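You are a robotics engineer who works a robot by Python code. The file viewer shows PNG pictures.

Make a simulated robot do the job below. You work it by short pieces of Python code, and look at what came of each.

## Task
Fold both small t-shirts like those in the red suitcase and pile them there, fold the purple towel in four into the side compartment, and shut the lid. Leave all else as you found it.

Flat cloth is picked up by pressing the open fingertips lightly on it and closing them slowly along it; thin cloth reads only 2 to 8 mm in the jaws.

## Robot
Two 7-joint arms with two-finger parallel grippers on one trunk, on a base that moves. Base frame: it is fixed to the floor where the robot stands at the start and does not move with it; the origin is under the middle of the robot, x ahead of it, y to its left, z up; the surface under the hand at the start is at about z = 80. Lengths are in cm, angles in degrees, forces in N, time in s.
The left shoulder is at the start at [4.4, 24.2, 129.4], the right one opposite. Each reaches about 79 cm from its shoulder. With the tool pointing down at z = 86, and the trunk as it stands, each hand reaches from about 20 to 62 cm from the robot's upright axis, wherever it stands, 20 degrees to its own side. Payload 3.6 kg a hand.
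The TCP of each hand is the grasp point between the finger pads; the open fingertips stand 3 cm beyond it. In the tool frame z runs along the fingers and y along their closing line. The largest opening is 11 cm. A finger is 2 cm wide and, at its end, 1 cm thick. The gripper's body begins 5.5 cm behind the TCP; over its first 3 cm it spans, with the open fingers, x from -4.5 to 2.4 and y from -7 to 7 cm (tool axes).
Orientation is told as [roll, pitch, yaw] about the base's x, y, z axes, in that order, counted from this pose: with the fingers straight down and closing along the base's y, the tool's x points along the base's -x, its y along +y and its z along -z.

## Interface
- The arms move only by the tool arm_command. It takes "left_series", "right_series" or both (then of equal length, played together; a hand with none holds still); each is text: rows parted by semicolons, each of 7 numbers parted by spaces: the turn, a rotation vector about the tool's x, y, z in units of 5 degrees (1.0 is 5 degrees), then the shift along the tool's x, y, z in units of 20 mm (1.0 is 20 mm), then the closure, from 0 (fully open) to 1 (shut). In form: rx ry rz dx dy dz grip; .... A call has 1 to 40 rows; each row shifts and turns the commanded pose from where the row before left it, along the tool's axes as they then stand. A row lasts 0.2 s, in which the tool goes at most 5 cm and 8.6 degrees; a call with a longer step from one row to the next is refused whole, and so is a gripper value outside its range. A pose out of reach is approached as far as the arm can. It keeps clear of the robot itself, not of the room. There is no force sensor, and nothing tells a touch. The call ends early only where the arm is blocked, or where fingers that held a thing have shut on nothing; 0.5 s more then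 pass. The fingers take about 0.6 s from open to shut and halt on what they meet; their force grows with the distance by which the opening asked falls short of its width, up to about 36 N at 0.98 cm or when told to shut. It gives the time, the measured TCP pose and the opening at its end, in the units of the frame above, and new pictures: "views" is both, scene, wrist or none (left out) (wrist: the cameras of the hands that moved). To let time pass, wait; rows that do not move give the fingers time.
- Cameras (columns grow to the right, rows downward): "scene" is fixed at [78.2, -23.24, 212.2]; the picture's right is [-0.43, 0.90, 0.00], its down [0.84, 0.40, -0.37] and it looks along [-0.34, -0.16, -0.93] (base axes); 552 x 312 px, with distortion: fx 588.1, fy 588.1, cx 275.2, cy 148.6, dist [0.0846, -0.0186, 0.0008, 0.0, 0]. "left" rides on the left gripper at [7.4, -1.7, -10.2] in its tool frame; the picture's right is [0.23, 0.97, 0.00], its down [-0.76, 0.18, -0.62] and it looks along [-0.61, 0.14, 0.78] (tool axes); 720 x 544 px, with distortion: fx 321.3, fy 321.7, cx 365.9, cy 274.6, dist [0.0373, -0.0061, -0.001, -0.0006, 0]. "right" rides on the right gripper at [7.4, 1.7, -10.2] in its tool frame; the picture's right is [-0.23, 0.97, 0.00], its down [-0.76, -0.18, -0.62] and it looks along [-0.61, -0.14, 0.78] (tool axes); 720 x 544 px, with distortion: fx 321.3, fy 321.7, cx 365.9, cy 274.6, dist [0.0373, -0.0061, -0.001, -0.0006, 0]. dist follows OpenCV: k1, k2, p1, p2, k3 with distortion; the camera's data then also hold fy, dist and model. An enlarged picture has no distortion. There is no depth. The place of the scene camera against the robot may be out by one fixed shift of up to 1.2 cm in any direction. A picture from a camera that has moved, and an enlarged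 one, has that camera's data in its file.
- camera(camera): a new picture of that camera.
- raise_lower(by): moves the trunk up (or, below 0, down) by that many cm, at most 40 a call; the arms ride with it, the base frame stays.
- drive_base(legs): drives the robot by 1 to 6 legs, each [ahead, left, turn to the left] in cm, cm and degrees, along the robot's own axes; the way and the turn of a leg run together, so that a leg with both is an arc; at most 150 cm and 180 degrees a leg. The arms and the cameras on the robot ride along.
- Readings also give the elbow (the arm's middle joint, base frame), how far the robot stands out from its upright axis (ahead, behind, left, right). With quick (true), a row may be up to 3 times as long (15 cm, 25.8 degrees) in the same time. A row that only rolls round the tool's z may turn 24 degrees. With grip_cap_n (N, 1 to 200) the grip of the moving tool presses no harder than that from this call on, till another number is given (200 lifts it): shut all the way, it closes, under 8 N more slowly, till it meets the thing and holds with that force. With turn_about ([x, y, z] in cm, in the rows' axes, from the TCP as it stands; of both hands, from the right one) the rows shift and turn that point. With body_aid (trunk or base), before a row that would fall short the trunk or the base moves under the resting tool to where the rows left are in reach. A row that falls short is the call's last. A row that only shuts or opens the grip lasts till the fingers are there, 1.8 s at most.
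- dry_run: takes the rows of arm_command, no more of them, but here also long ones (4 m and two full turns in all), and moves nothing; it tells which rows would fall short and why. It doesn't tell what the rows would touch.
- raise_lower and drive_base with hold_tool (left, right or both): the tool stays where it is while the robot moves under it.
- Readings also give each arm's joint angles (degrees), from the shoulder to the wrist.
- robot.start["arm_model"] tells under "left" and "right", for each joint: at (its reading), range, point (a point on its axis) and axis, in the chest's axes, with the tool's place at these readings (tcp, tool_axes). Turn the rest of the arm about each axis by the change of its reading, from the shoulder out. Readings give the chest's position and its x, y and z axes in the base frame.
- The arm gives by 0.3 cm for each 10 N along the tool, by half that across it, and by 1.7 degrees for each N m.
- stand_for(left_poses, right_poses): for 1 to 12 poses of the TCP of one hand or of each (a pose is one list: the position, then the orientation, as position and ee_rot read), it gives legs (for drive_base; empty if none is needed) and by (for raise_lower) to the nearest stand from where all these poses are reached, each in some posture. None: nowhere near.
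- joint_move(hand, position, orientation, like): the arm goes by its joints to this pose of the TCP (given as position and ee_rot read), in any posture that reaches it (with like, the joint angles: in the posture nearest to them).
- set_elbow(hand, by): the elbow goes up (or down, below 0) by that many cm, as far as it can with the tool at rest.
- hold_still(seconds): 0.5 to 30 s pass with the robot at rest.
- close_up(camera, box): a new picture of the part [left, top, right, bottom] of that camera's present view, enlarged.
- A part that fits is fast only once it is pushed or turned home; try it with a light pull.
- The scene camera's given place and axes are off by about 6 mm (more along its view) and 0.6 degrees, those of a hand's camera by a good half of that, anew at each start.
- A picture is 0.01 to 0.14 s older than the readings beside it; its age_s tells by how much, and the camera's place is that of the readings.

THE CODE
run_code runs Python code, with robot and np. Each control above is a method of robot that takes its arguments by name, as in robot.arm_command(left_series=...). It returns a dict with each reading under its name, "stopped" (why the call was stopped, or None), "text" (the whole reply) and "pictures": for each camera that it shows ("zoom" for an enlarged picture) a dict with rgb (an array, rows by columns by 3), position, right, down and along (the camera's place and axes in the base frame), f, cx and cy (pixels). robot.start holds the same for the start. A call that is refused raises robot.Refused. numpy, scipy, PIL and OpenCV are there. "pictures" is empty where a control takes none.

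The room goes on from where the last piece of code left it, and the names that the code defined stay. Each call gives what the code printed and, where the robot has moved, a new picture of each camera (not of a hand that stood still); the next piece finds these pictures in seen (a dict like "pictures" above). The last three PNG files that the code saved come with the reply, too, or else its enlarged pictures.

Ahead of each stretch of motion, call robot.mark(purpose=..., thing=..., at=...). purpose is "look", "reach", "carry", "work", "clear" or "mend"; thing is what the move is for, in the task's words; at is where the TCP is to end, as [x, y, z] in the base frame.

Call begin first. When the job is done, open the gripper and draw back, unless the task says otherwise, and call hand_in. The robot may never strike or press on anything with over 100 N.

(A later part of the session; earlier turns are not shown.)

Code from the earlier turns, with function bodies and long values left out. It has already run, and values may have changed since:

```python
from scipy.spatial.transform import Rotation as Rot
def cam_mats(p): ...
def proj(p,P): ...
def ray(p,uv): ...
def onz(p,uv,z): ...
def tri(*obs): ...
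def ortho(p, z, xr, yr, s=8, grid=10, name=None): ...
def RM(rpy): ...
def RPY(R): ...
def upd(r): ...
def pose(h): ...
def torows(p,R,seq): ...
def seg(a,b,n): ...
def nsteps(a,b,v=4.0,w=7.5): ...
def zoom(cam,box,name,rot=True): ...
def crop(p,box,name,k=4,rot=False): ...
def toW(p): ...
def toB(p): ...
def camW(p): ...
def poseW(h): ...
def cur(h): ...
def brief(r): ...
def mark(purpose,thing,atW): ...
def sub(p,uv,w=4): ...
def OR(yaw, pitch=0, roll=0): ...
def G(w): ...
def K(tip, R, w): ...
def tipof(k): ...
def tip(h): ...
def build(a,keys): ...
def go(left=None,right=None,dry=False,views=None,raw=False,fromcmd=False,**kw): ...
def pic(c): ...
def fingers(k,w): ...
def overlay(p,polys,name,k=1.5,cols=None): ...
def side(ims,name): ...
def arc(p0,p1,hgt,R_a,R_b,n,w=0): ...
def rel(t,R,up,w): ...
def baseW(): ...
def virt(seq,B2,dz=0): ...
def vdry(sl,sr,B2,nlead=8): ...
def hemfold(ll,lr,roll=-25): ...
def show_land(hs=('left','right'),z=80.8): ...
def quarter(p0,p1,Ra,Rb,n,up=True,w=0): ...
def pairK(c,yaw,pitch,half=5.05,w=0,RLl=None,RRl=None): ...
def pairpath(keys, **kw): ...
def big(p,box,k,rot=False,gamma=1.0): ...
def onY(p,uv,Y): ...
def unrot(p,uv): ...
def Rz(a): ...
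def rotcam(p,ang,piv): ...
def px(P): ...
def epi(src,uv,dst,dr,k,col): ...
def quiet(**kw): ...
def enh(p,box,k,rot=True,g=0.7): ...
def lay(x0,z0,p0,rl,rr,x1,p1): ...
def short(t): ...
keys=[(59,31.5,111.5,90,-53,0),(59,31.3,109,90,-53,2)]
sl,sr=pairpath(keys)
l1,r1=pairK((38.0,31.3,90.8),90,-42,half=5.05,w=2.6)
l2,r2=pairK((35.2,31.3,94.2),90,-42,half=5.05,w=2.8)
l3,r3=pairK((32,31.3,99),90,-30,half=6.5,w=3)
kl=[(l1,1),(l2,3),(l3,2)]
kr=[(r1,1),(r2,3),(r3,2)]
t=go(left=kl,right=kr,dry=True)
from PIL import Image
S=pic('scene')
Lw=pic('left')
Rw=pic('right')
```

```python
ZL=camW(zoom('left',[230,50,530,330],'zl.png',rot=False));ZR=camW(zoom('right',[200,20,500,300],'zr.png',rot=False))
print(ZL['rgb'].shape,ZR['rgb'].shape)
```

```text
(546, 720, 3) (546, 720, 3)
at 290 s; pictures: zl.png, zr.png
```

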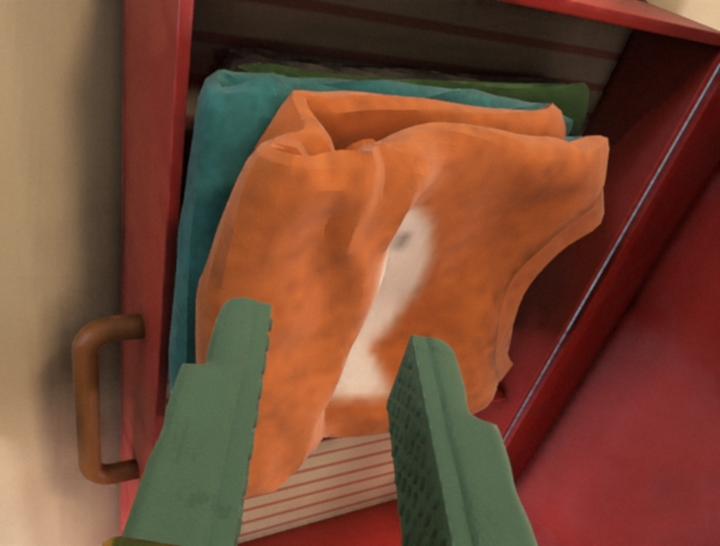

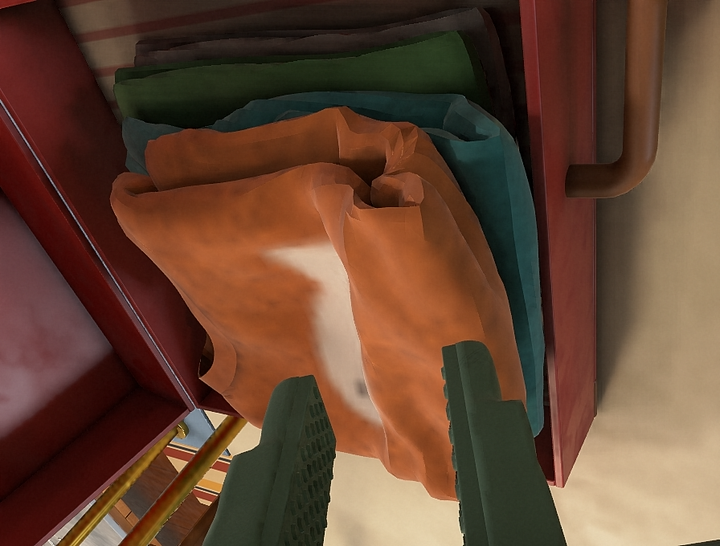

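```python
print('dot',tri((ZL,(402,240)),(ZR,(362,388))))
print('ridge R end',tri((ZL,(262,492)),(ZR,(420,208))))
print('ridge R end b',tri((ZL,(280,490)),(ZR,(385,207))))
print('ridge L end',tri((ZL,(258,148)),(ZR,(440,498))))
print('ridge L end b',tri((ZL,(377,150)),(ZR,(395,478))))
print('collar',tri((ZL,(510,366)),(ZR,(118,180))), tri((ZL,(604,218)),(ZR,(200,378))))
for uv in [(216,72),(190,150),(175,280),(168,380)]: print('teal nose L on Y..',[onY(ZL,uv,y).round(1) for y in (41,36,30,25)])
for uv in [(470,100),(520,150),(540,260),(543,430)]: print('teal nose R',[onY(ZR,uv,y).round(1) for y in (23,28,34,40)])
for uv in [(520,20),(540,200),(556,480)]: print('wall inner',onz(ZR,uv,86.7).round(1))
for uv in [(192,20),(180,200),(163,420)]: print('wall inner L',onz(ZL,uv,86.7).round(1))
```

```text
dot (array([41.32, 35.03, 89.37]), [0.06, 0.06])
ridge R end (array([34.95, 24.24, 92.25]), [0.59, 0.59])
ridge R end b (array([35.97, 24.15, 92.34]), [0.48, 0.48])
ridge L end (array([34.93, 38.75, 91.36]), [1.65, 1.65])
ridge L end b (array([38.71, 38.99, 90.89]), [0.8, 0.8])
collar (array([53.77, 25.66, 87.98]), [0.58, 0.58]) (array([52.92, 36.29, 89.76]), [0.21, 0.21])
teal nose L on Y.. [array([31.7, 41. , 90.9]), array([39.2, 36. , 73.1]), array([48.1, 30. , 51.7]), array([55.6, 25. , 33.9])]
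teal nose L on Y.. [array([29.1, 41. , 96.2]), array([34. , 36. , 83.7]), array([39.8, 30. , 68.6]), array([44.7, 25. , 56.1])]
teal nose L on Y.. [array([ 27.2,  41. , 101. ]), array([30.2, 36. , 93.1]), array([33.8, 30. , 83.7]), array([36.8, 25. , 75.8])]
teal nose L on Y.. [array([ 26.4,  41. , 103.2]), array([28.6, 36. , 97.5]), array([31.3, 30. , 90.6]), array([33.5, 25. , 84.9])]
teal nose R [array([34.5, 23. , 87.6]), array([40.7, 28. , 74.5]), array([48.2, 34. , 58.7]), array([55.8, 40. , 43. ])]
teal nose R [array([31.5, 23. , 91. ]), array([35.9, 28. , 80.1]), array([41.2, 34. , 67. ]), array([46.5, 40. , 53.9])]
teal nose R [array([29.2, 23. , 96.1]), array([32.1, 28. , 88.4]), array([35.7, 34. , 79.2]), array([39.2, 40. , 69.9])]
teal nose R [array([ 27.5,  23. , 101. ]), array([29.3, 28. , 96.4]), array([31.5, 34. , 90.9]), array([33.7, 40. , 85.3])]
wall inner [33.  21.3 86.7]
wall inner [32.7 26.7 86.7]
wall inner [32.6 42.2 86.7]
wall inner L [32.5 41.2 86.7]
wall inner L [32.6 35.3 86.7]
wall inner L [32.7 24.  86.7]
at 290 s; pictures: none, as the robot has not moved
```

```python
RLc=cur('left')[1];RRc=cur('right')[1]
print(RLc.round(2),RRc.round(2))
def ks(Y,R):
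    return [(K((40.5,Y,96.5),R,2.0),3),(K((44.0,Y,92.5),R,2.0),2),(K((44.4,Y,88.9),R,2.0),3),(K((47.4,Y,88.7),R,2.0),6),(K((46.5,Y,93),R,2.0),3),(K((41,Y,99),R,2.5),2),(K((34,Y,102),R,3),2)]
kl=ks(37.0,RLc);kr=ks(25.8,RRc)
go(left=kl,right=kr,dry=True)
```

```text
[[ 0.02  0.87  0.49]
 [ 1.    0.01 -0.07]
 [-0.07  0.49 -0.87]] [[ 0.09 -0.87  0.49]
 [-0.98  0.    0.19]
 [-0.17 -0.5  -0.85]]
21 rows: every row is in reach
at 290 s; pictures: scene
```

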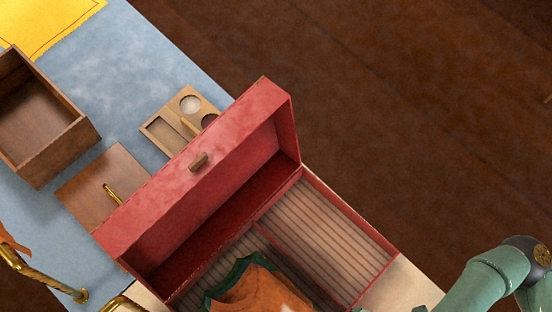

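```python
mark('work','orange t-shirt',(47.4,31.5,88.7))
r=go(left=kl[:4],right=kr[:4])
ZL=camW(zoom('left',[200,40,560,380],'zl.png',rot=False));ZR=camW(zoom('right',[180,20,540,360],'zr.png',rot=False))
```

```text
t 293.2 stopped None
  left [45.9  37.19 91.3 ] [ 29.8  -3.8 -91.4] w 1.98 elb [ 20.  62. 109.] q [114.9, 15.4, -97.7, 76.7, 97.3, -82.0, -0.7]
  right [45.93 25.24 91.28] [-30.2  -9.4  95.5] w 2.02 elb [19.  1. 99.] q [92.0, 18.8, -62.0, 80.9, 85.2, -100.0, -9.0]
  base [-23.1  32.6] -0.3 chest [-12.7  32.7 105.6] lean 16.8 out [72.0, 32.0, 36.0, 40.0] trunk [-17.0, 59.3]
  >> ["left joints allow a turn about the tool's z of: [170.0, -170.0]", "right joints allow a turn about the tool's z of: [180.0, -160.0]"]
   left tip [47.38 36.98 88.7 ] err [-0.02 -0.02  0.  ]
   right tip [47.39 25.8  88.72] err [-0.01  0.    0.02]
at 293 s; pictures: scene, right, left, zl.png, zr.png
```

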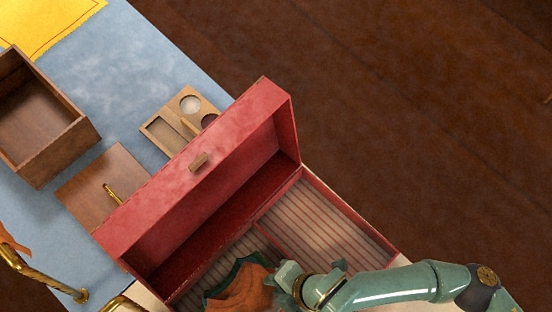

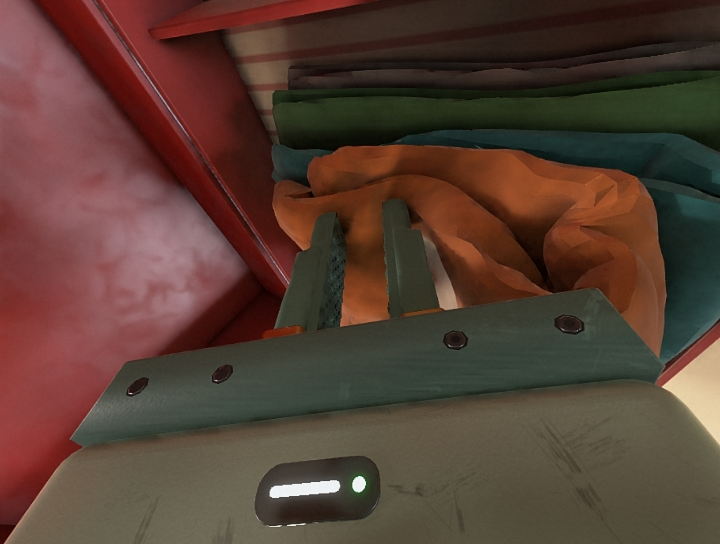

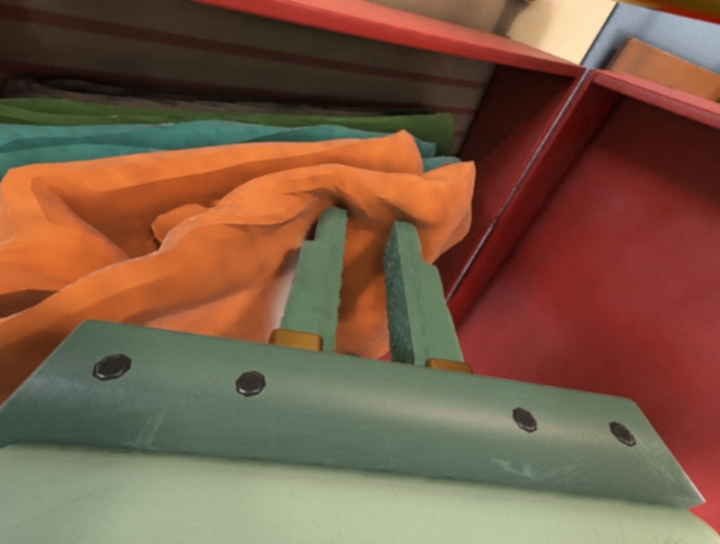

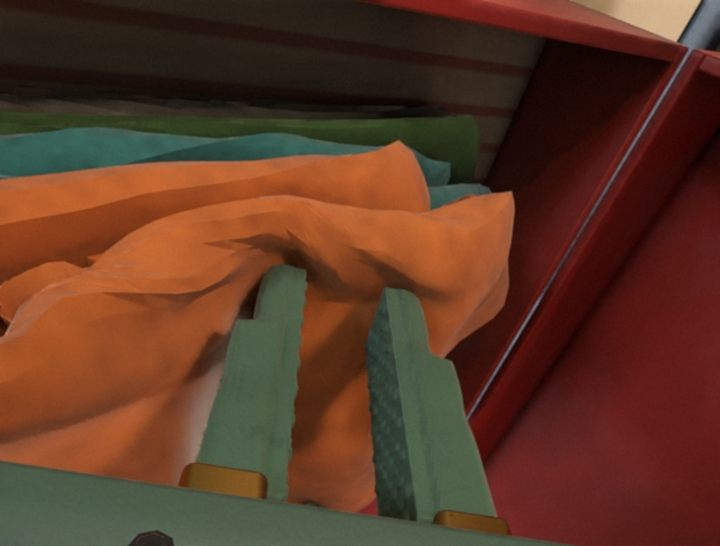

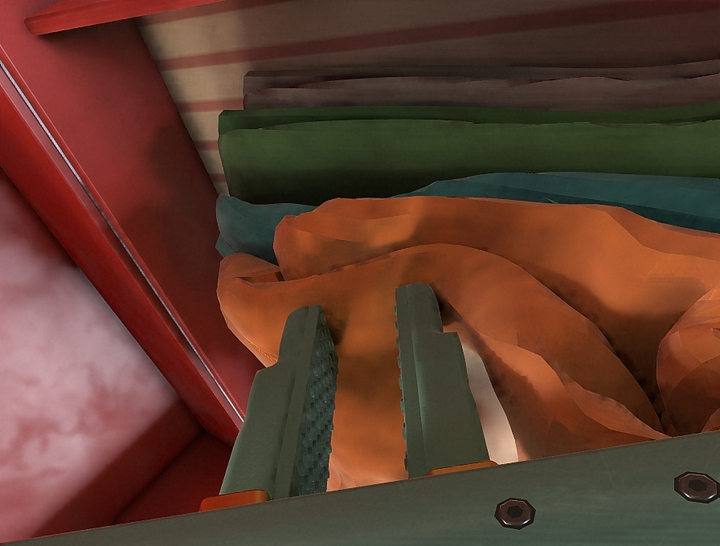

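```python
print('L corner',tri((ZL,(513,192)),(Lw,(506,122))))
print('now',onz(ZL,(513,192),89).round(1),'before',onz(Lw,(506,122),89).round(1))
print('R corner now',onz(ZR,(222,262),88.5).round(1),'before',onz(Rw,(226,112),88.5).round(1))
print('hem L now',onz(ZL,(400,142),88).round(1),'before',onz(Lw,(482,106),88).round(1))
Rn=pic('right');Ln=pic('left')
print('nose R',tri((Rn,(625,178)),(Rw,(381,87))))
print('roll R',tri((Rn,(615,255)),(Rw,(380,115))))
S2=pic('scene')
side([Image.fromarray(S['rgb']).crop((190,235,330,312)).resize((700,385),Image.LANCZOS),Image.fromarray(S2['rgb']).crop((190,235,330,312)).resize((700,385),Image.LANCZOS)],'cmp.png')
```

```text
L corner (array([57.39, 38.26, 84.79]), [0.07, 0.07])
now [52.  40.4 89. ] before [51.5 39.6 89. ]
R corner now [52.3 24.4 88.5] before [52.1 25.  88.5]
hem L now [48.3 41.2 88. ] before [48.8 40.4 88. ]
nose R (array([37.98, 24.95, 84.97]), [0.11, 0.11])
roll R (array([37.52, 26.3 , 87.13]), [0.46, 0.46])
at 293 s; pictures: cmp.png
```

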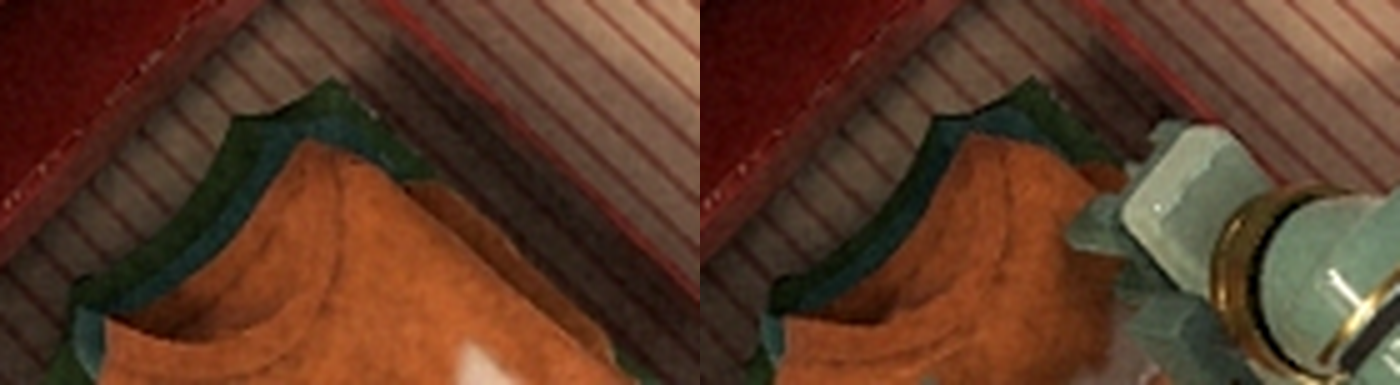

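```python
def ks(Y,R):
    return [(K((46.8,Y,91.4),R,2.0),2),(K((43.0,Y,91.2),R,2.0),2),(K((38.3,Y,90.2),R,2.0),6)]
kl=ks(37.0,RLc);kr=ks(25.8,RRc)
print(quiet(left=kl,right=kr))
mark('work','orange t-shirt',(38.3,31.5,90.2))
r=go(left=kl,right=kr)
ZL=camW(zoom('left',[160,30,560,380],'zl.png',rot=False));ZR=camW(zoom('right',[180,20,580,360],'zr.png',rot=False))
```

```text
every row is in reach
t 296.2 stopped None
  left [36.92 37.13 92.84] [ 29.4  -4.2 -91.3] w 1.98 elb [ 18.  66. 112.] q [121.8, 22.2, -100.7, 101.1, 99.3, -86.7, 18.4]
  right [36.89 25.21 92.68] [-30.6  -9.7  95.6] w 2.02 elb [17. -4. 99.] q [91.6, 27.3, -64.4, 106.1, 92.2, -109.9, 11.7]
  base [-23.1  32.6] -0.3 chest [-12.7  32.7 105.7] lean 16.7 out [63.0, 32.0, 39.0, 43.0] trunk [-17.0, 59.3]
  >> ["left joints allow a turn about the tool's z of: [190.0, -170.0]", "right joints allow a turn about the tool's z of: [160.0, -180.0]"]
   left tip [38.39 36.91 90.23] err [ 0.09 -0.09  0.03]
   right tip [38.37 25.79 90.13] err [ 0.07 -0.01 -0.07]
at 296 s; pictures: scene, right, left, zl.png, zr.png
```

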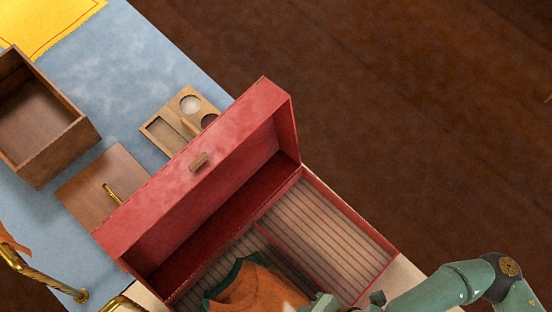

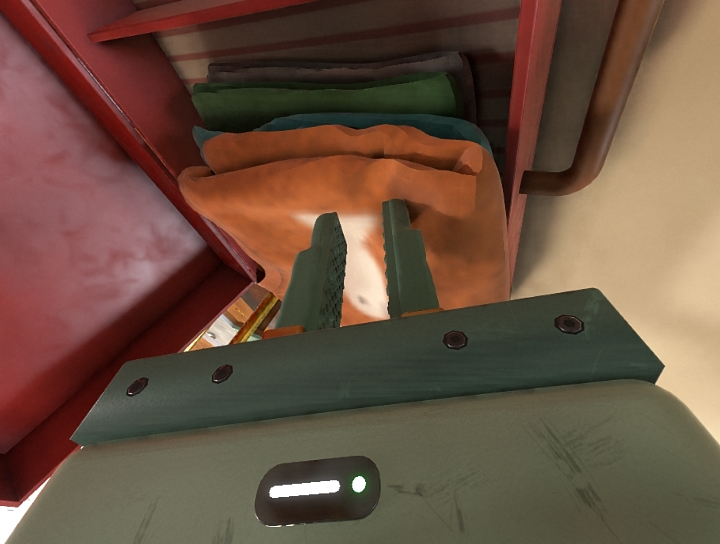

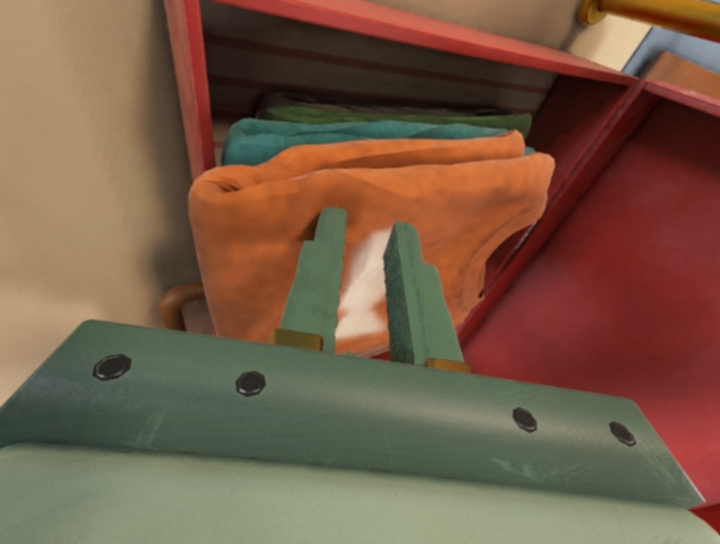

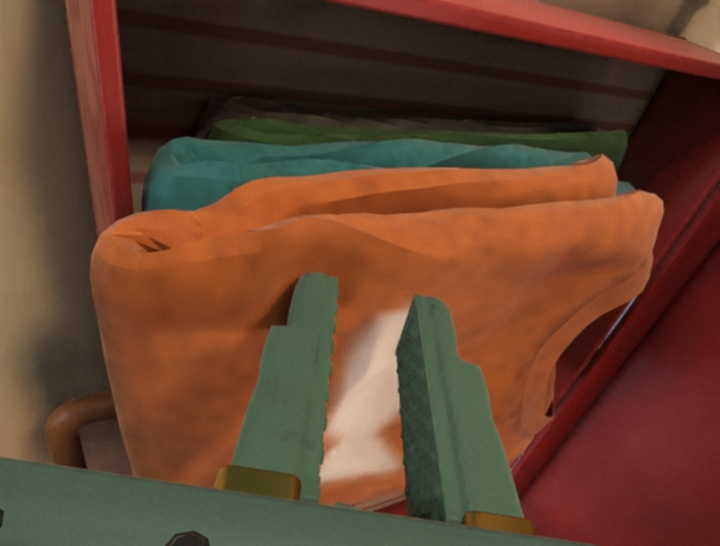

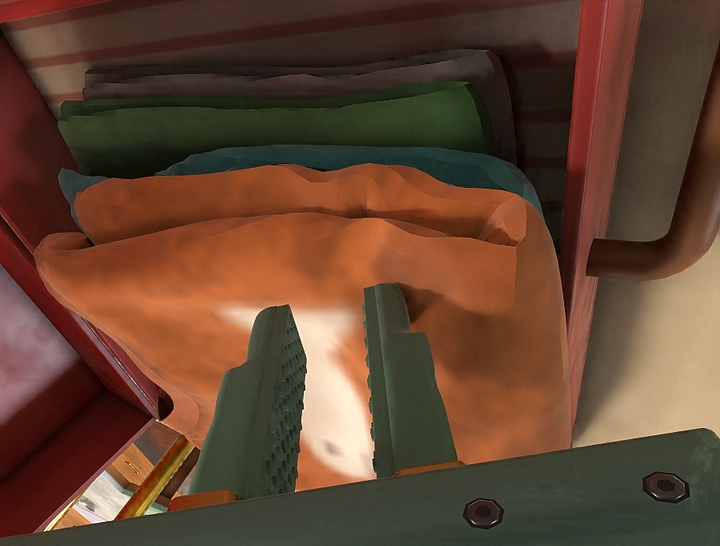

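```python
for uv in [(92,260),(103,350),(130,470)]: print('L',[onz(ZL,uv,z).round(1) for z in (88,89,90)])
for uv in [(525,210),(555,260),(567,350),(568,440)]: print('R',[onz(ZR,uv,z).round(1) for z in (88,89,90)])
print('wall in', onz(ZL,(130,200),86.7).round(1), onz(ZR,(570,240),86.7).round(1),'out',onz(ZL,(95,230),86.7).round(1))
print('teal nose', [onz(ZL,(146,190),z).round(1) for z in (85,86,87)],[onz(ZR,(535,200),z).round(1) for z in (85,86,87)])
print('dot',tri((ZR,(331,447)),(ZL,(405,338))))
print('collar', onz(ZL,(660,200),88.5).round(1),onz(ZR,(40,250),88.5).round(1))
print(ZL['position'],ZR['position'])
```

```text
L [array([31.4, 37.4, 88. ]), array([31.3, 38.1, 89. ]), array([31.2, 38.7, 90. ])]
L [array([31.4, 34.5, 88. ]), array([31.3, 35.3, 89. ]), array([31.2, 36.2, 90. ])]
L [array([31.7, 28.6, 88. ]), array([31.6, 29.9, 89. ]), array([31.5, 31.3, 90. ])]
R [array([33.7, 23.2, 88. ]), array([33.5, 22.6, 89. ]), array([33.2, 21.9, 90. ])]
R [array([33. , 24.5, 88. ]), array([32.8, 23.7, 89. ]), array([32.6, 23. , 90. ])]
R [array([32.4, 27.4, 88. ]), array([32.3, 26.4, 89. ]), array([32.2, 25.4, 90. ])]
R [array([32. , 31.5, 88. ]), array([31.9, 30.2, 89. ]), array([31.8, 28.8, 90. ])]
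wall in [32.5 38.3 86.7] [32.9 24.8 86.7] out [31.6 37.5 86.7]
teal nose [array([33.2, 37.8, 85. ]), array([33.1, 38.2, 86. ]), array([32.9, 38.7, 87. ])] [array([34.2, 24.8, 85. ]), array([34. , 24.2, 86. ]), array([33.7, 23.6, 87. ])]
dot (array([41.17, 34.32, 89.29]), [0.07, 0.07])
collar [52.9 39.4 88.5] [54.5 26.2 88.5]
[ 30.52  45.27 100.23] [31.01 16.08 99.2 ]
at 296 s; pictures: none, as the robot has not moved
```

```python
Ry=lambda a:Rot.from_euler('y',a,degrees=True).as_matrix()
RL2=Ry(18)@RLc;RR2=Ry(18)@RRc
def ks(Y,R,R2,z):
    return [(K((37.2,Y,92.6),R,1.6),2),(K((31.5,Y,93.0),Ry(10)@R,0.8),2),(K((28.6,Y,90.8),R2,0),2),(K((28.8,Y,z),R2,0),2),(K((33.4,Y,z),R2,0),8)]
kl=ks(36.8,RLc,RL2,87.6);kr=ks(25.8,RRc,RR2,87.9)
print(RL2[:,2],RR2[:,2])
print(quiet(left=kl,right=kr))
```

```text
[ 0.2  -0.07 -0.98] [ 0.2   0.19 -0.96]
every row is in reach
at 296 s; pictures: scene
```

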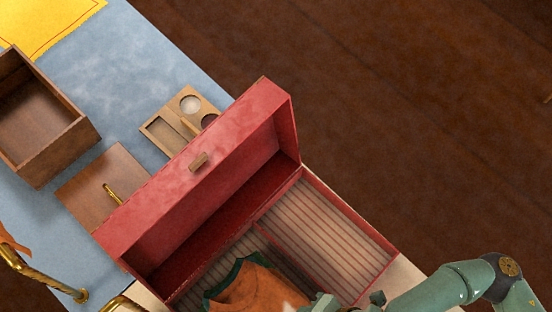

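```python
mark('work','orange t-shirt',(33.4,31.5,87.7))
r=go(left=kl,right=kr)
ZL=camW(zoom('left',[220,30,620,380],'zl.png',rot=False));ZR=camW(zoom('right',[100,20,500,360],'zr.png',rot=False))
```

```text
t 300.0 stopped None
  left [32.68 36.93 90.55] [ 11.6  -3.8 -89.9] w 0.0 elb [ 19.  65. 112.] q [120.9, 20.9, -100.4, 97.6, 119.2, -91.6, 14.6]
  right [32.73 25.23 90.71] [-12.3 -10.8  92. ] w 0.0 elb [ 17.  -4. 100.] q [95.1, 27.4, -68.1, 102.8, 113.4, -115.1, 17.8]
  base [-23.1  32.6] -0.3 chest [-12.7  32.7 105.6] lean 16.8 out [60.0, 32.0, 39.0, 43.0] trunk [-17.0, 59.3]
  >> ["left joints allow a turn about the tool's z of: [200.0, -190.0]", "right joints allow a turn about the tool's z of: [200.0, -210.0]"]
   left tip [33.29 36.73 87.62] err [-0.11 -0.07  0.02]
   right tip [33.35 25.8  87.83] err [-0.05 -0.   -0.07]
at 300 s; pictures: scene, right, left, zl.png, zr.png
```

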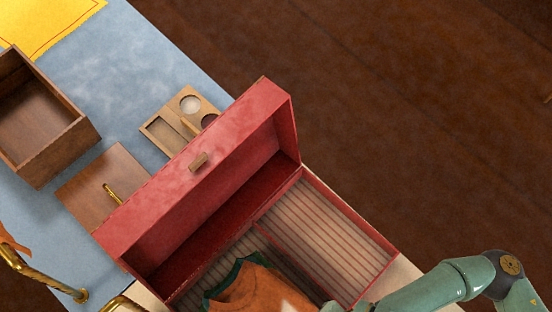

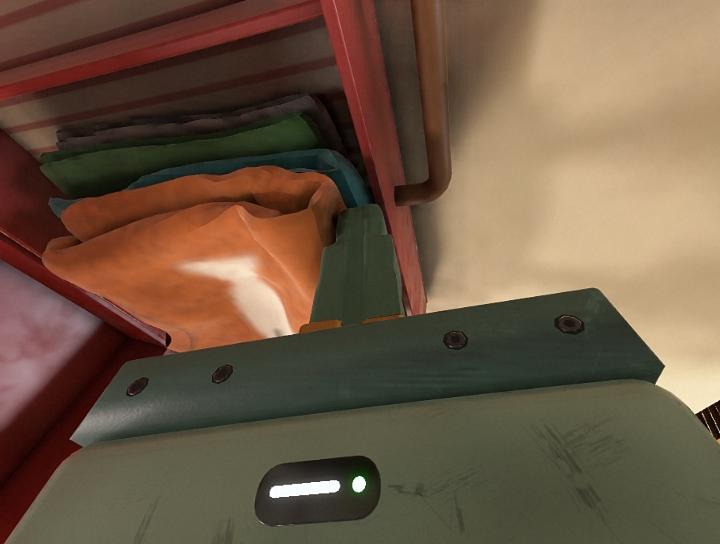

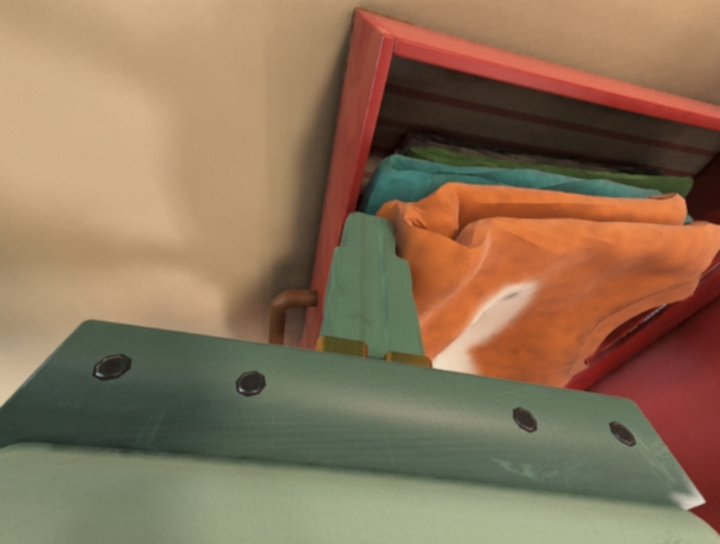

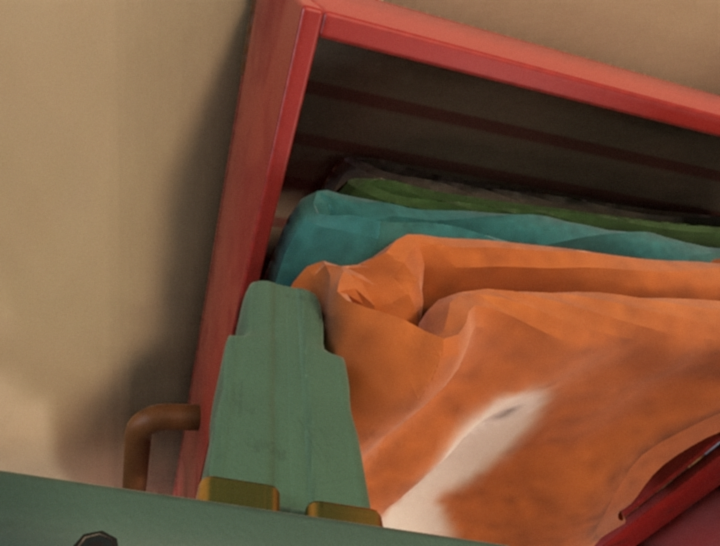

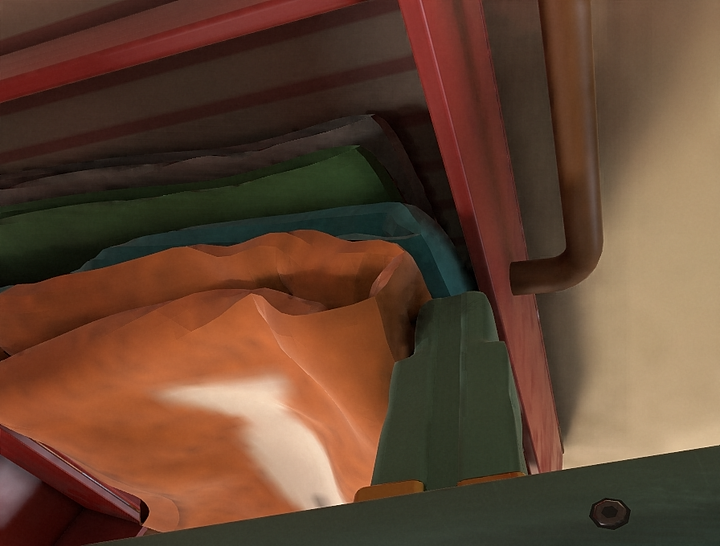

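```python
def ks(Y,R,dz):
    return [(K((33.6,Y,89.9+dz),R,0),2),(K((35.0,Y,89.7+dz),R,0),1),(K((35.4,Y,88.6+dz),R,0),2),(K((40.5,Y,88.8+dz),R,0),7)]
kl=ks(36.8,RL2,0);kr=ks(25.8,RR2,0.25)
print(quiet(left=kl,right=kr))
mark('work','orange t-shirt',(40.5,31.5,88.8))
r=go(left=kl,right=kr)
ZL=camW(zoom('left',[220,30,680,400],'zl.png',rot=False));ZR=camW(zoom('right',[40,20,520,380],'zr.png',rot=False))
```

```text
every row is in reach
t 302.8 stopped None
  left [39.98 37.09 91.74] [ 11.5  -3.7 -89.9] w 0.0 elb [ 20.  62. 111.] q [117.7, 15.1, -97.5, 76.6, 121.7, -95.0, 0.9]
  right [39.86 25.31 92.03] [-12.1 -10.8  92.5] w 0.0 elb [ 19.   0. 101.] q [96.2, 19.8, -64.1, 82.2, 111.3, -116.1, 3.9]
  base [-23.1  32.6] -0.3 chest [-12.8  32.7 105.7] lean 16.7 out [67.0, 32.0, 36.0, 40.0] trunk [-17.0, 59.3]
  >> ["left joints allow a turn about the tool's z of: [190.0, -200.0]", "right joints allow a turn about the tool's z of: [210.0, -190.0]"]
   left tip [40.58 36.9  88.81] err [0.08 0.1  0.01]
   right tip [40.46 25.88 89.15] err [-0.04  0.08  0.1 ]
at 303 s; pictures: scene, right, left, zl.png, zr.png
```

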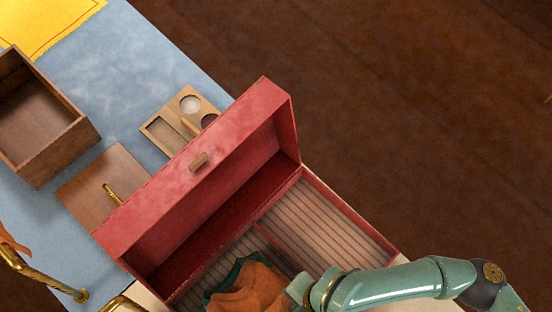

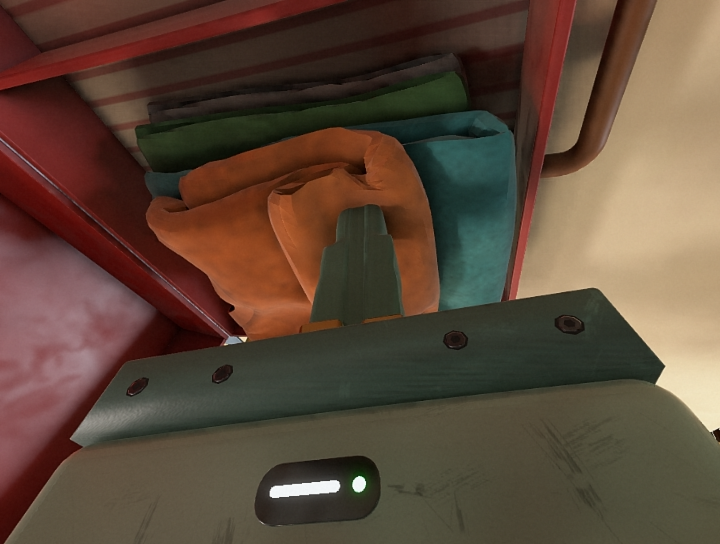

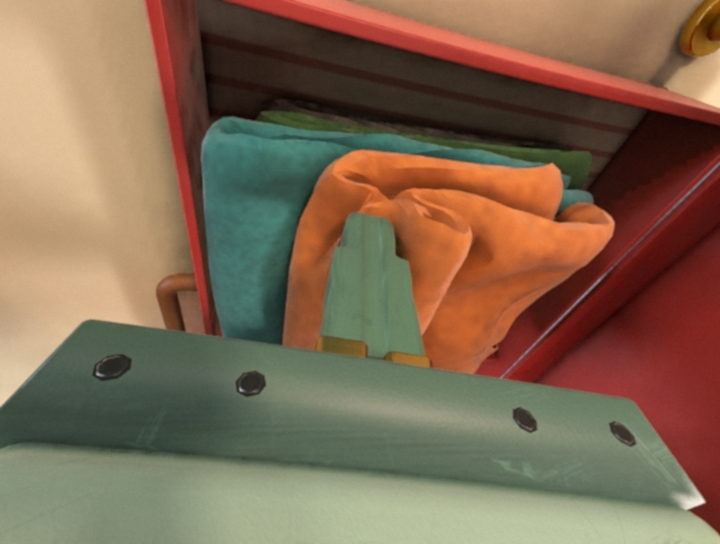

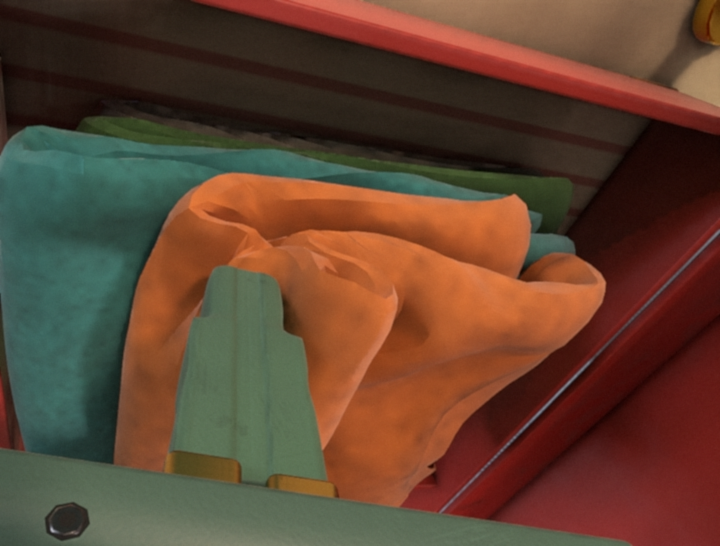

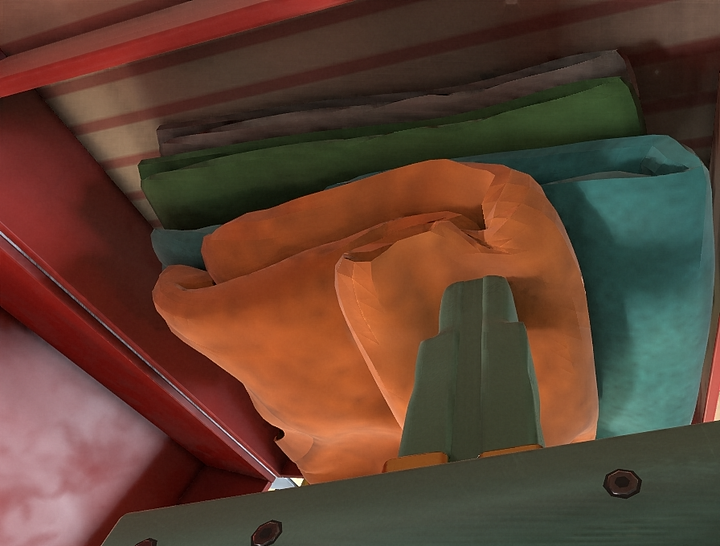

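```python
def ks(Y,R,dz,xe):
    return [(K((35.4,Y,88.6+dz),R,0),6),(K((xe,Y,88.7+dz),R,0),4),(K((xe-0.3,Y,91.6+dz),Ry(-8)@R,0.8),2),(K((xe-0.3,Y,92.6+dz),Ry(-15)@R,2.5),1)]
kl=ks(36.8,RL2,0,32.7);kr=ks(25.8,RR2,0.25,33.9)
print(quiet(left=kl,right=kr))
mark('mend','orange t-shirt',(33,31.5,92.6))
r=go(left=kl,right=kr)
ZL=camW(zoom('left',[240,30,660,400],'zl.png',rot=False));ZR=camW(zoom('right',[80,20,520,380],'zr.png',rot=False))
```

```text
every row is in reach
t 306.7 stopped None
  left [31.04 37.1  95.16] [ 26.8  -4.1 -91.5] w 2.5 elb [ 17.  67. 116.] q [128.4, 24.0, -100.6, 111.7, 107.7, -90.4, 26.4]
  right [32.29 25.23 95.44] [-27.6  -9.8  94.9] w 2.51 elb [ 17.  -5. 102.] q [98.6, 29.7, -66.9, 113.7, 104.4, -115.3, 22.9]
  base [-23.1  32.6] -0.3 chest [-12.7  32.7 105.6] lean 16.8 out [59.0, 32.0, 40.0, 44.0] trunk [-17.0, 59.3]
  >> ["left joints allow a turn about the tool's z of: [210.0, -150.0]", "right joints allow a turn about the tool's z of: [150.0, -210.0]"]
   left tip [32.39 36.88 92.49] err [-0.01  0.08 -0.11]
   right tip [33.63 25.8  92.82] err [ 0.03 -0.   -0.03]
at 307 s; pictures: scene, right, left, zl.png, zr.png
```

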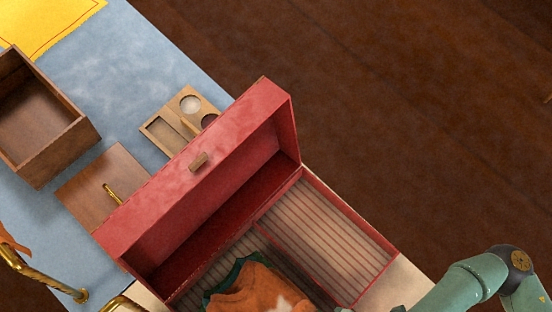

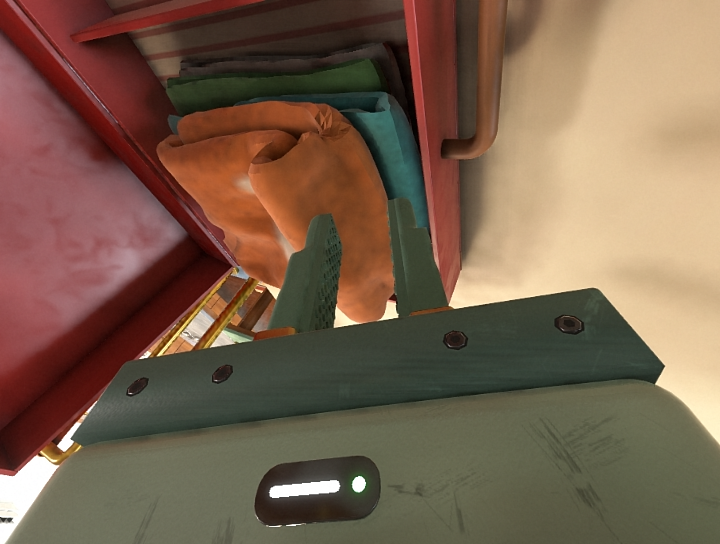

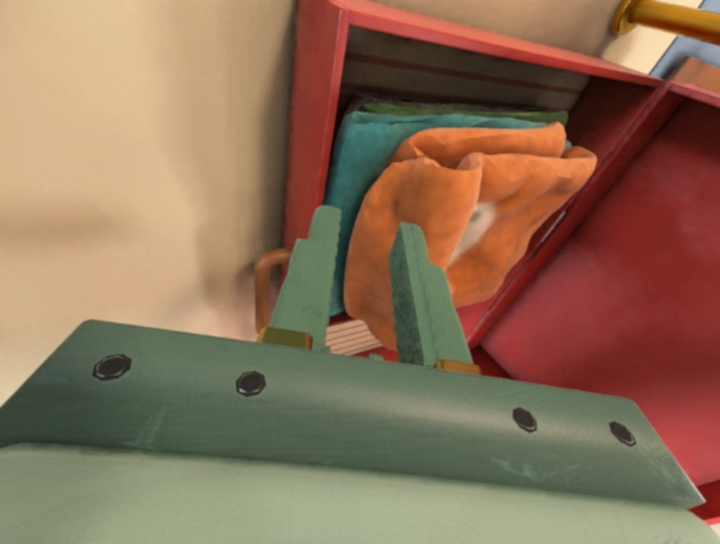

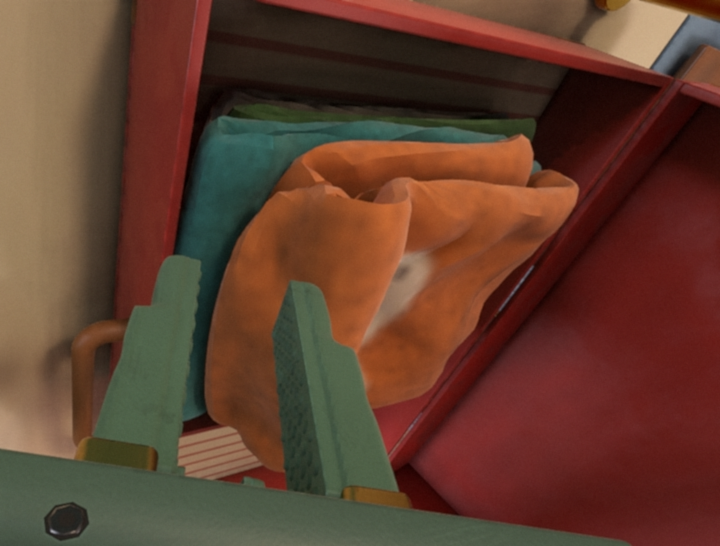

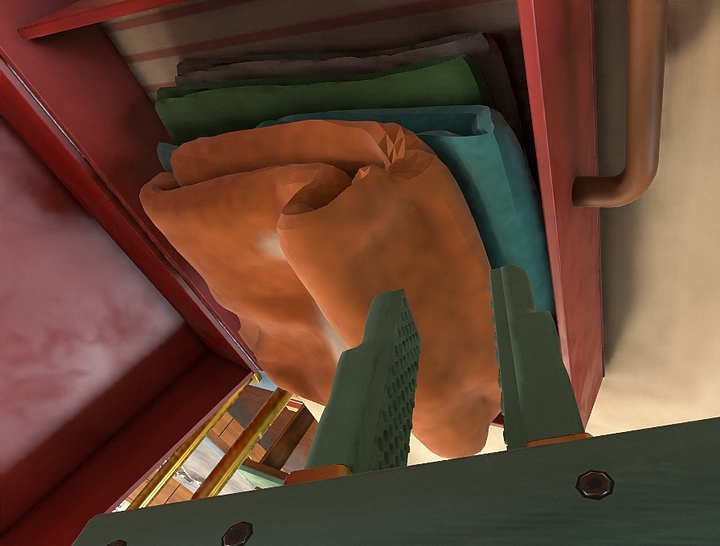

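```python
print('dot',tri((ZL,(402,272)),(ZR,(335,345))))
for uv in [(412,203),(390,280),(360,345)]: print('L crest',[onz(ZL,uv,z).round(1) for z in (91,92,93,94)])
for uv in [(278,220),(310,290),(340,335)]: print('R crest',[onz(ZR,uv,z).round(1) for z in (91,92,93,94)])
print(tri((ZL,(410,205)),(ZR,(440,455))), tri((ZL,(283,470)),(ZR,(282,212))))
for uv in [(250,220),(212,320),(207,400)]: print('L nose',[onz(ZL,uv,z).round(1) for z in (88,89,90)])
for uv in [(440,165),(485,255)]: print('R nose',[onz(ZR,uv,z).round(1) for z in (88,89,90)])
```

```text
dot (array([44.81, 33.87, 88.82]), [0.3, 0.3])
L crest [array([39.8, 39. , 91. ]), array([38.6, 39.5, 92. ]), array([37.3, 40. , 93. ]), array([36.1, 40.6, 94. ])]
L crest [array([40.9, 35.4, 91. ]), array([39.5, 36.2, 92. ]), array([38.2, 37.1, 93. ]), array([36.9, 37.9, 94. ])]
L crest [array([41.2, 31.5, 91. ]), array([39.9, 32.7, 92. ]), array([38.5, 33.8, 93. ]), array([37.1, 35. , 94. ])]
R crest [array([41.4, 24.4, 91. ]), array([40.1, 23.7, 92. ]), array([38.8, 23. , 93. ]), array([37.5, 22.2, 94. ])]
R crest [array([41.9, 27.8, 91. ]), array([40.5, 26.8, 92. ]), array([39.2, 25.7, 93. ]), array([37.8, 24.7, 94. ])]
R crest [array([41.6, 30.5, 91. ]), array([40.3, 29.2, 92. ]), array([39. , 27.9, 93. ]), array([37.6, 26.7, 94. ])]
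(array([38.87, 39.22, 91.43]), [0.22, 0.22]) (array([39.19, 23.13, 92.21]), [0.16, 0.16])
L nose [array([35. , 36.6, 88. ]), array([34.4, 37.2, 89. ]), array([33.7, 37.8, 90. ])]
L nose [array([34.5, 31.5, 88. ]), array([33.9, 32.4, 89. ]), array([33.2, 33.3, 90. ])]
L nose [array([35.5, 25.6, 88. ]), array([34.8, 26.9, 89. ]), array([34.1, 28.2, 90. ])]
R nose [array([35.9, 24. , 88. ]), array([35.3, 23.4, 89. ]), array([34.6, 22.9, 90. ])]
R nose [array([35. , 27.7, 88. ]), array([34.4, 26.9, 89. ]), array([33.8, 26. , 90. ])]
at 307 s; pictures: none, as the robot has not moved
```

```python
ZS=camW(zoom('scene',[185,222,345,312],'zs.png',rot=False))
ortho(ZS,88.5,(38,63),(16,45),24,2,'o.png')
print('collar', onz(ZL,(577,190),88.5).round(1),onz(ZR,(142,190),88.5).round(1))
print('hem', onz(ZL,(525,138),87.5).round(1),onz(ZR,(175,152),87.5).round(1))
```

```text
collar [55.2 38.6 88.5] [53.1 25.  88.5]
hem [49.6 40.6 87.5] [50.2 23.6 87.5]
at 307 s; pictures: zs.png, o.png
```

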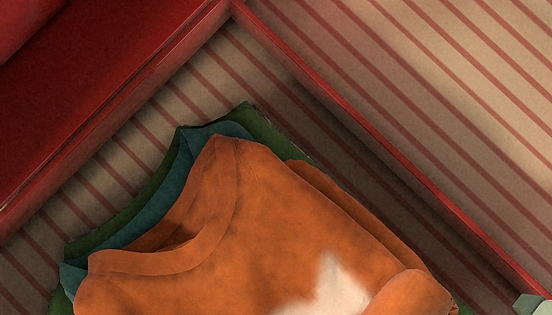

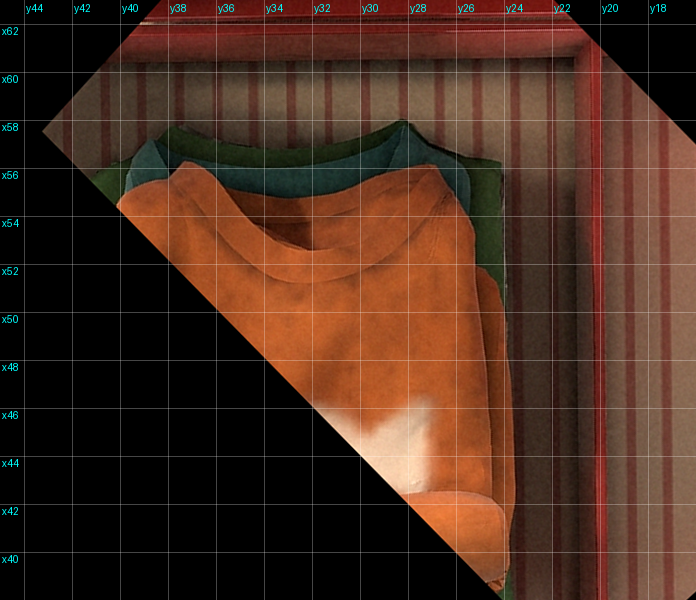

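```python
def RP(R,pitch): return Ry(pitch+29.5)@R
def ks(Y,R,dz):
    return [(K((34.0,Y,96.2+dz),RP(R,-22),6.5),2),(K((36.3,Y,95.0+dz),RP(R,-16),8.6),2),(K((37.5,Y,89.3+dz),RP(R,-16),8.6),4)]
kl=ks(36.7,RLc,0);kr=ks(26.0,RRc,0.25)
print(quiet(left=kl,right=kr))
def lift(Y,R):
    out=[]
    for x,z,p,n in [(37.8,92.5,-18,2),(40.0,98.0,-26,3),(44.5,103.0,-36,3),(50.0,106.5,-45,3),(55.5,107.5,-50,4)]:
        out.append((K((x,Y,z),RP(R,p),0),n))
    return out
print(quiet(left=kl+[(K((37.5,36.7,89.3),RP(RLc,-16),0),6)]+lift(36.7,RLc),right=kr+[(K((37.5,26,89.3),RP(RRc,-16),0),6)]+lift(26.0,RRc)))
```

```text
every row is in reach
every row is in reach
at 307 s; pictures: scene
```

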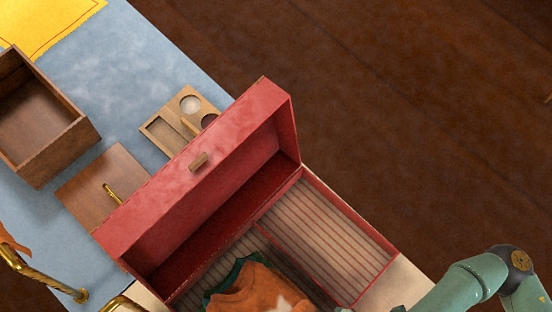

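```python
mark('mend','orange t-shirt',(37.5,31.5,89.3))
r=go(left=kl,right=kr)
```

```text
t 308.8 stopped None
  left [36.71 36.88 92.13] [ 16.   -3.9 -90.3] w 8.58 elb [ 19.  64. 112.] q [120.5, 19.1, -99.3, 90.4, 116.1, -91.3, 9.5]
  right [36.65 25.42 92.46] [-16.6 -10.8  93. ] w 8.59 elb [ 18.  -2. 101.] q [95.5, 24.4, -65.4, 95.5, 108.8, -114.5, 11.3]
  base [-23.1  32.6] -0.3 chest [-12.8  32.7 105.7] lean 16.7 out [66.0, 32.0, 38.0, 42.0] trunk [-17.0, 59.3]
  >> ["left joints allow a turn about the tool's z of: [190.0, -190.0]", "right joints allow a turn about the tool's z of: [170.0, -200.0]"]
   left tip [37.54 36.68 89.25] err [ 0.04 -0.02 -0.05]
   right tip [37.48 26.   89.64] err [-0.02  0.    0.09]
at 309 s; pictures: scene, right, left
```

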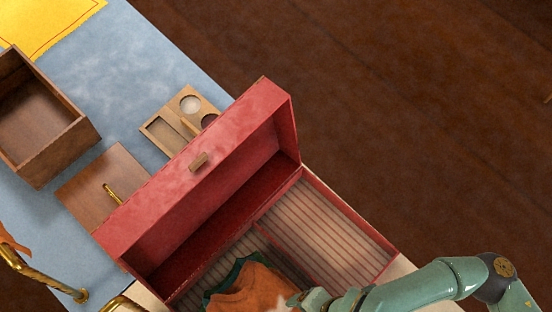

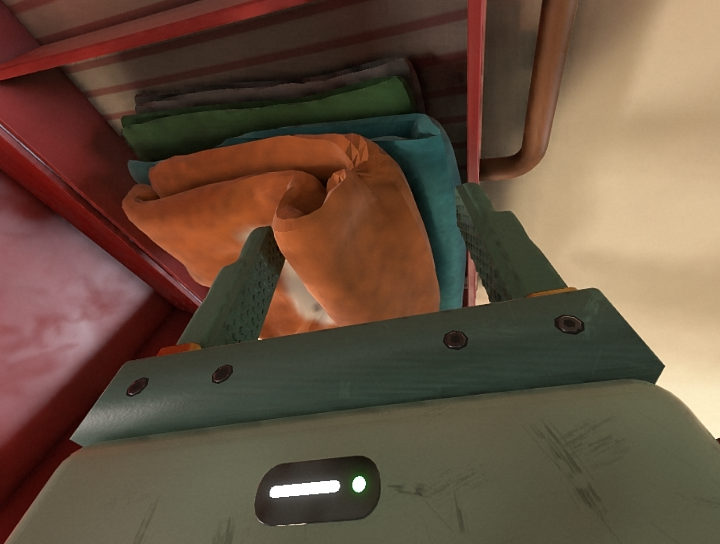

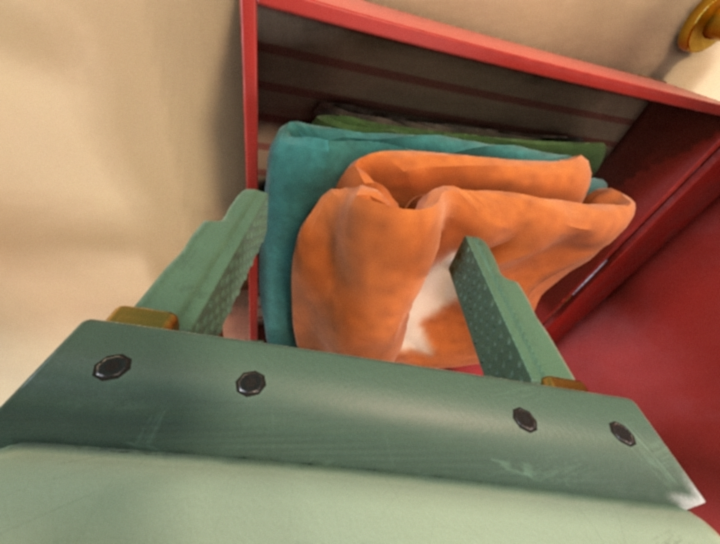

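```python
r=go(left=[(K((37.2,36.7,89.2),RP(RLc,-16),0),8),(K((37.2,36.7,89.2),RP(RLc,-16),0),1)],right=[(K((37.2,26,89.45),RP(RRc,-16),0),8),(K((37.2,26,89.45),RP(RRc,-16),0),1)])
```

```text
t 317.0 stopped None
  left [36.41 36.9  92.13] [ 15.8  -4.1 -90.3] w 0.83 elb [ 19.  64. 112.] q [120.6, 19.5, -99.2, 91.1, 116.3, -91.2, 9.9]
  right [36.39 25.42 92.22] [-17.  -10.6  93.2] w 0.78 elb [ 18.  -2. 101.] q [95.3, 24.7, -65.7, 96.6, 108.2, -114.4, 11.7]
  base [-23.1  32.6] -0.3 chest [-12.8  32.7 105.7] lean 16.7 out [63.0, 32.0, 38.0, 42.0] trunk [-17.0, 59.3]
  >> ["left joints allow a turn about the tool's z of: [190.0, -190.0]", "right joints allow a turn about the tool's z of: [170.0, -200.0]"]
   left tip [37.23 36.69 89.25] err [ 0.03 -0.01  0.05]
   right tip [37.24 25.99 89.4 ] err [ 0.04 -0.01 -0.05]
at 317 s; pictures: scene, right, left
```

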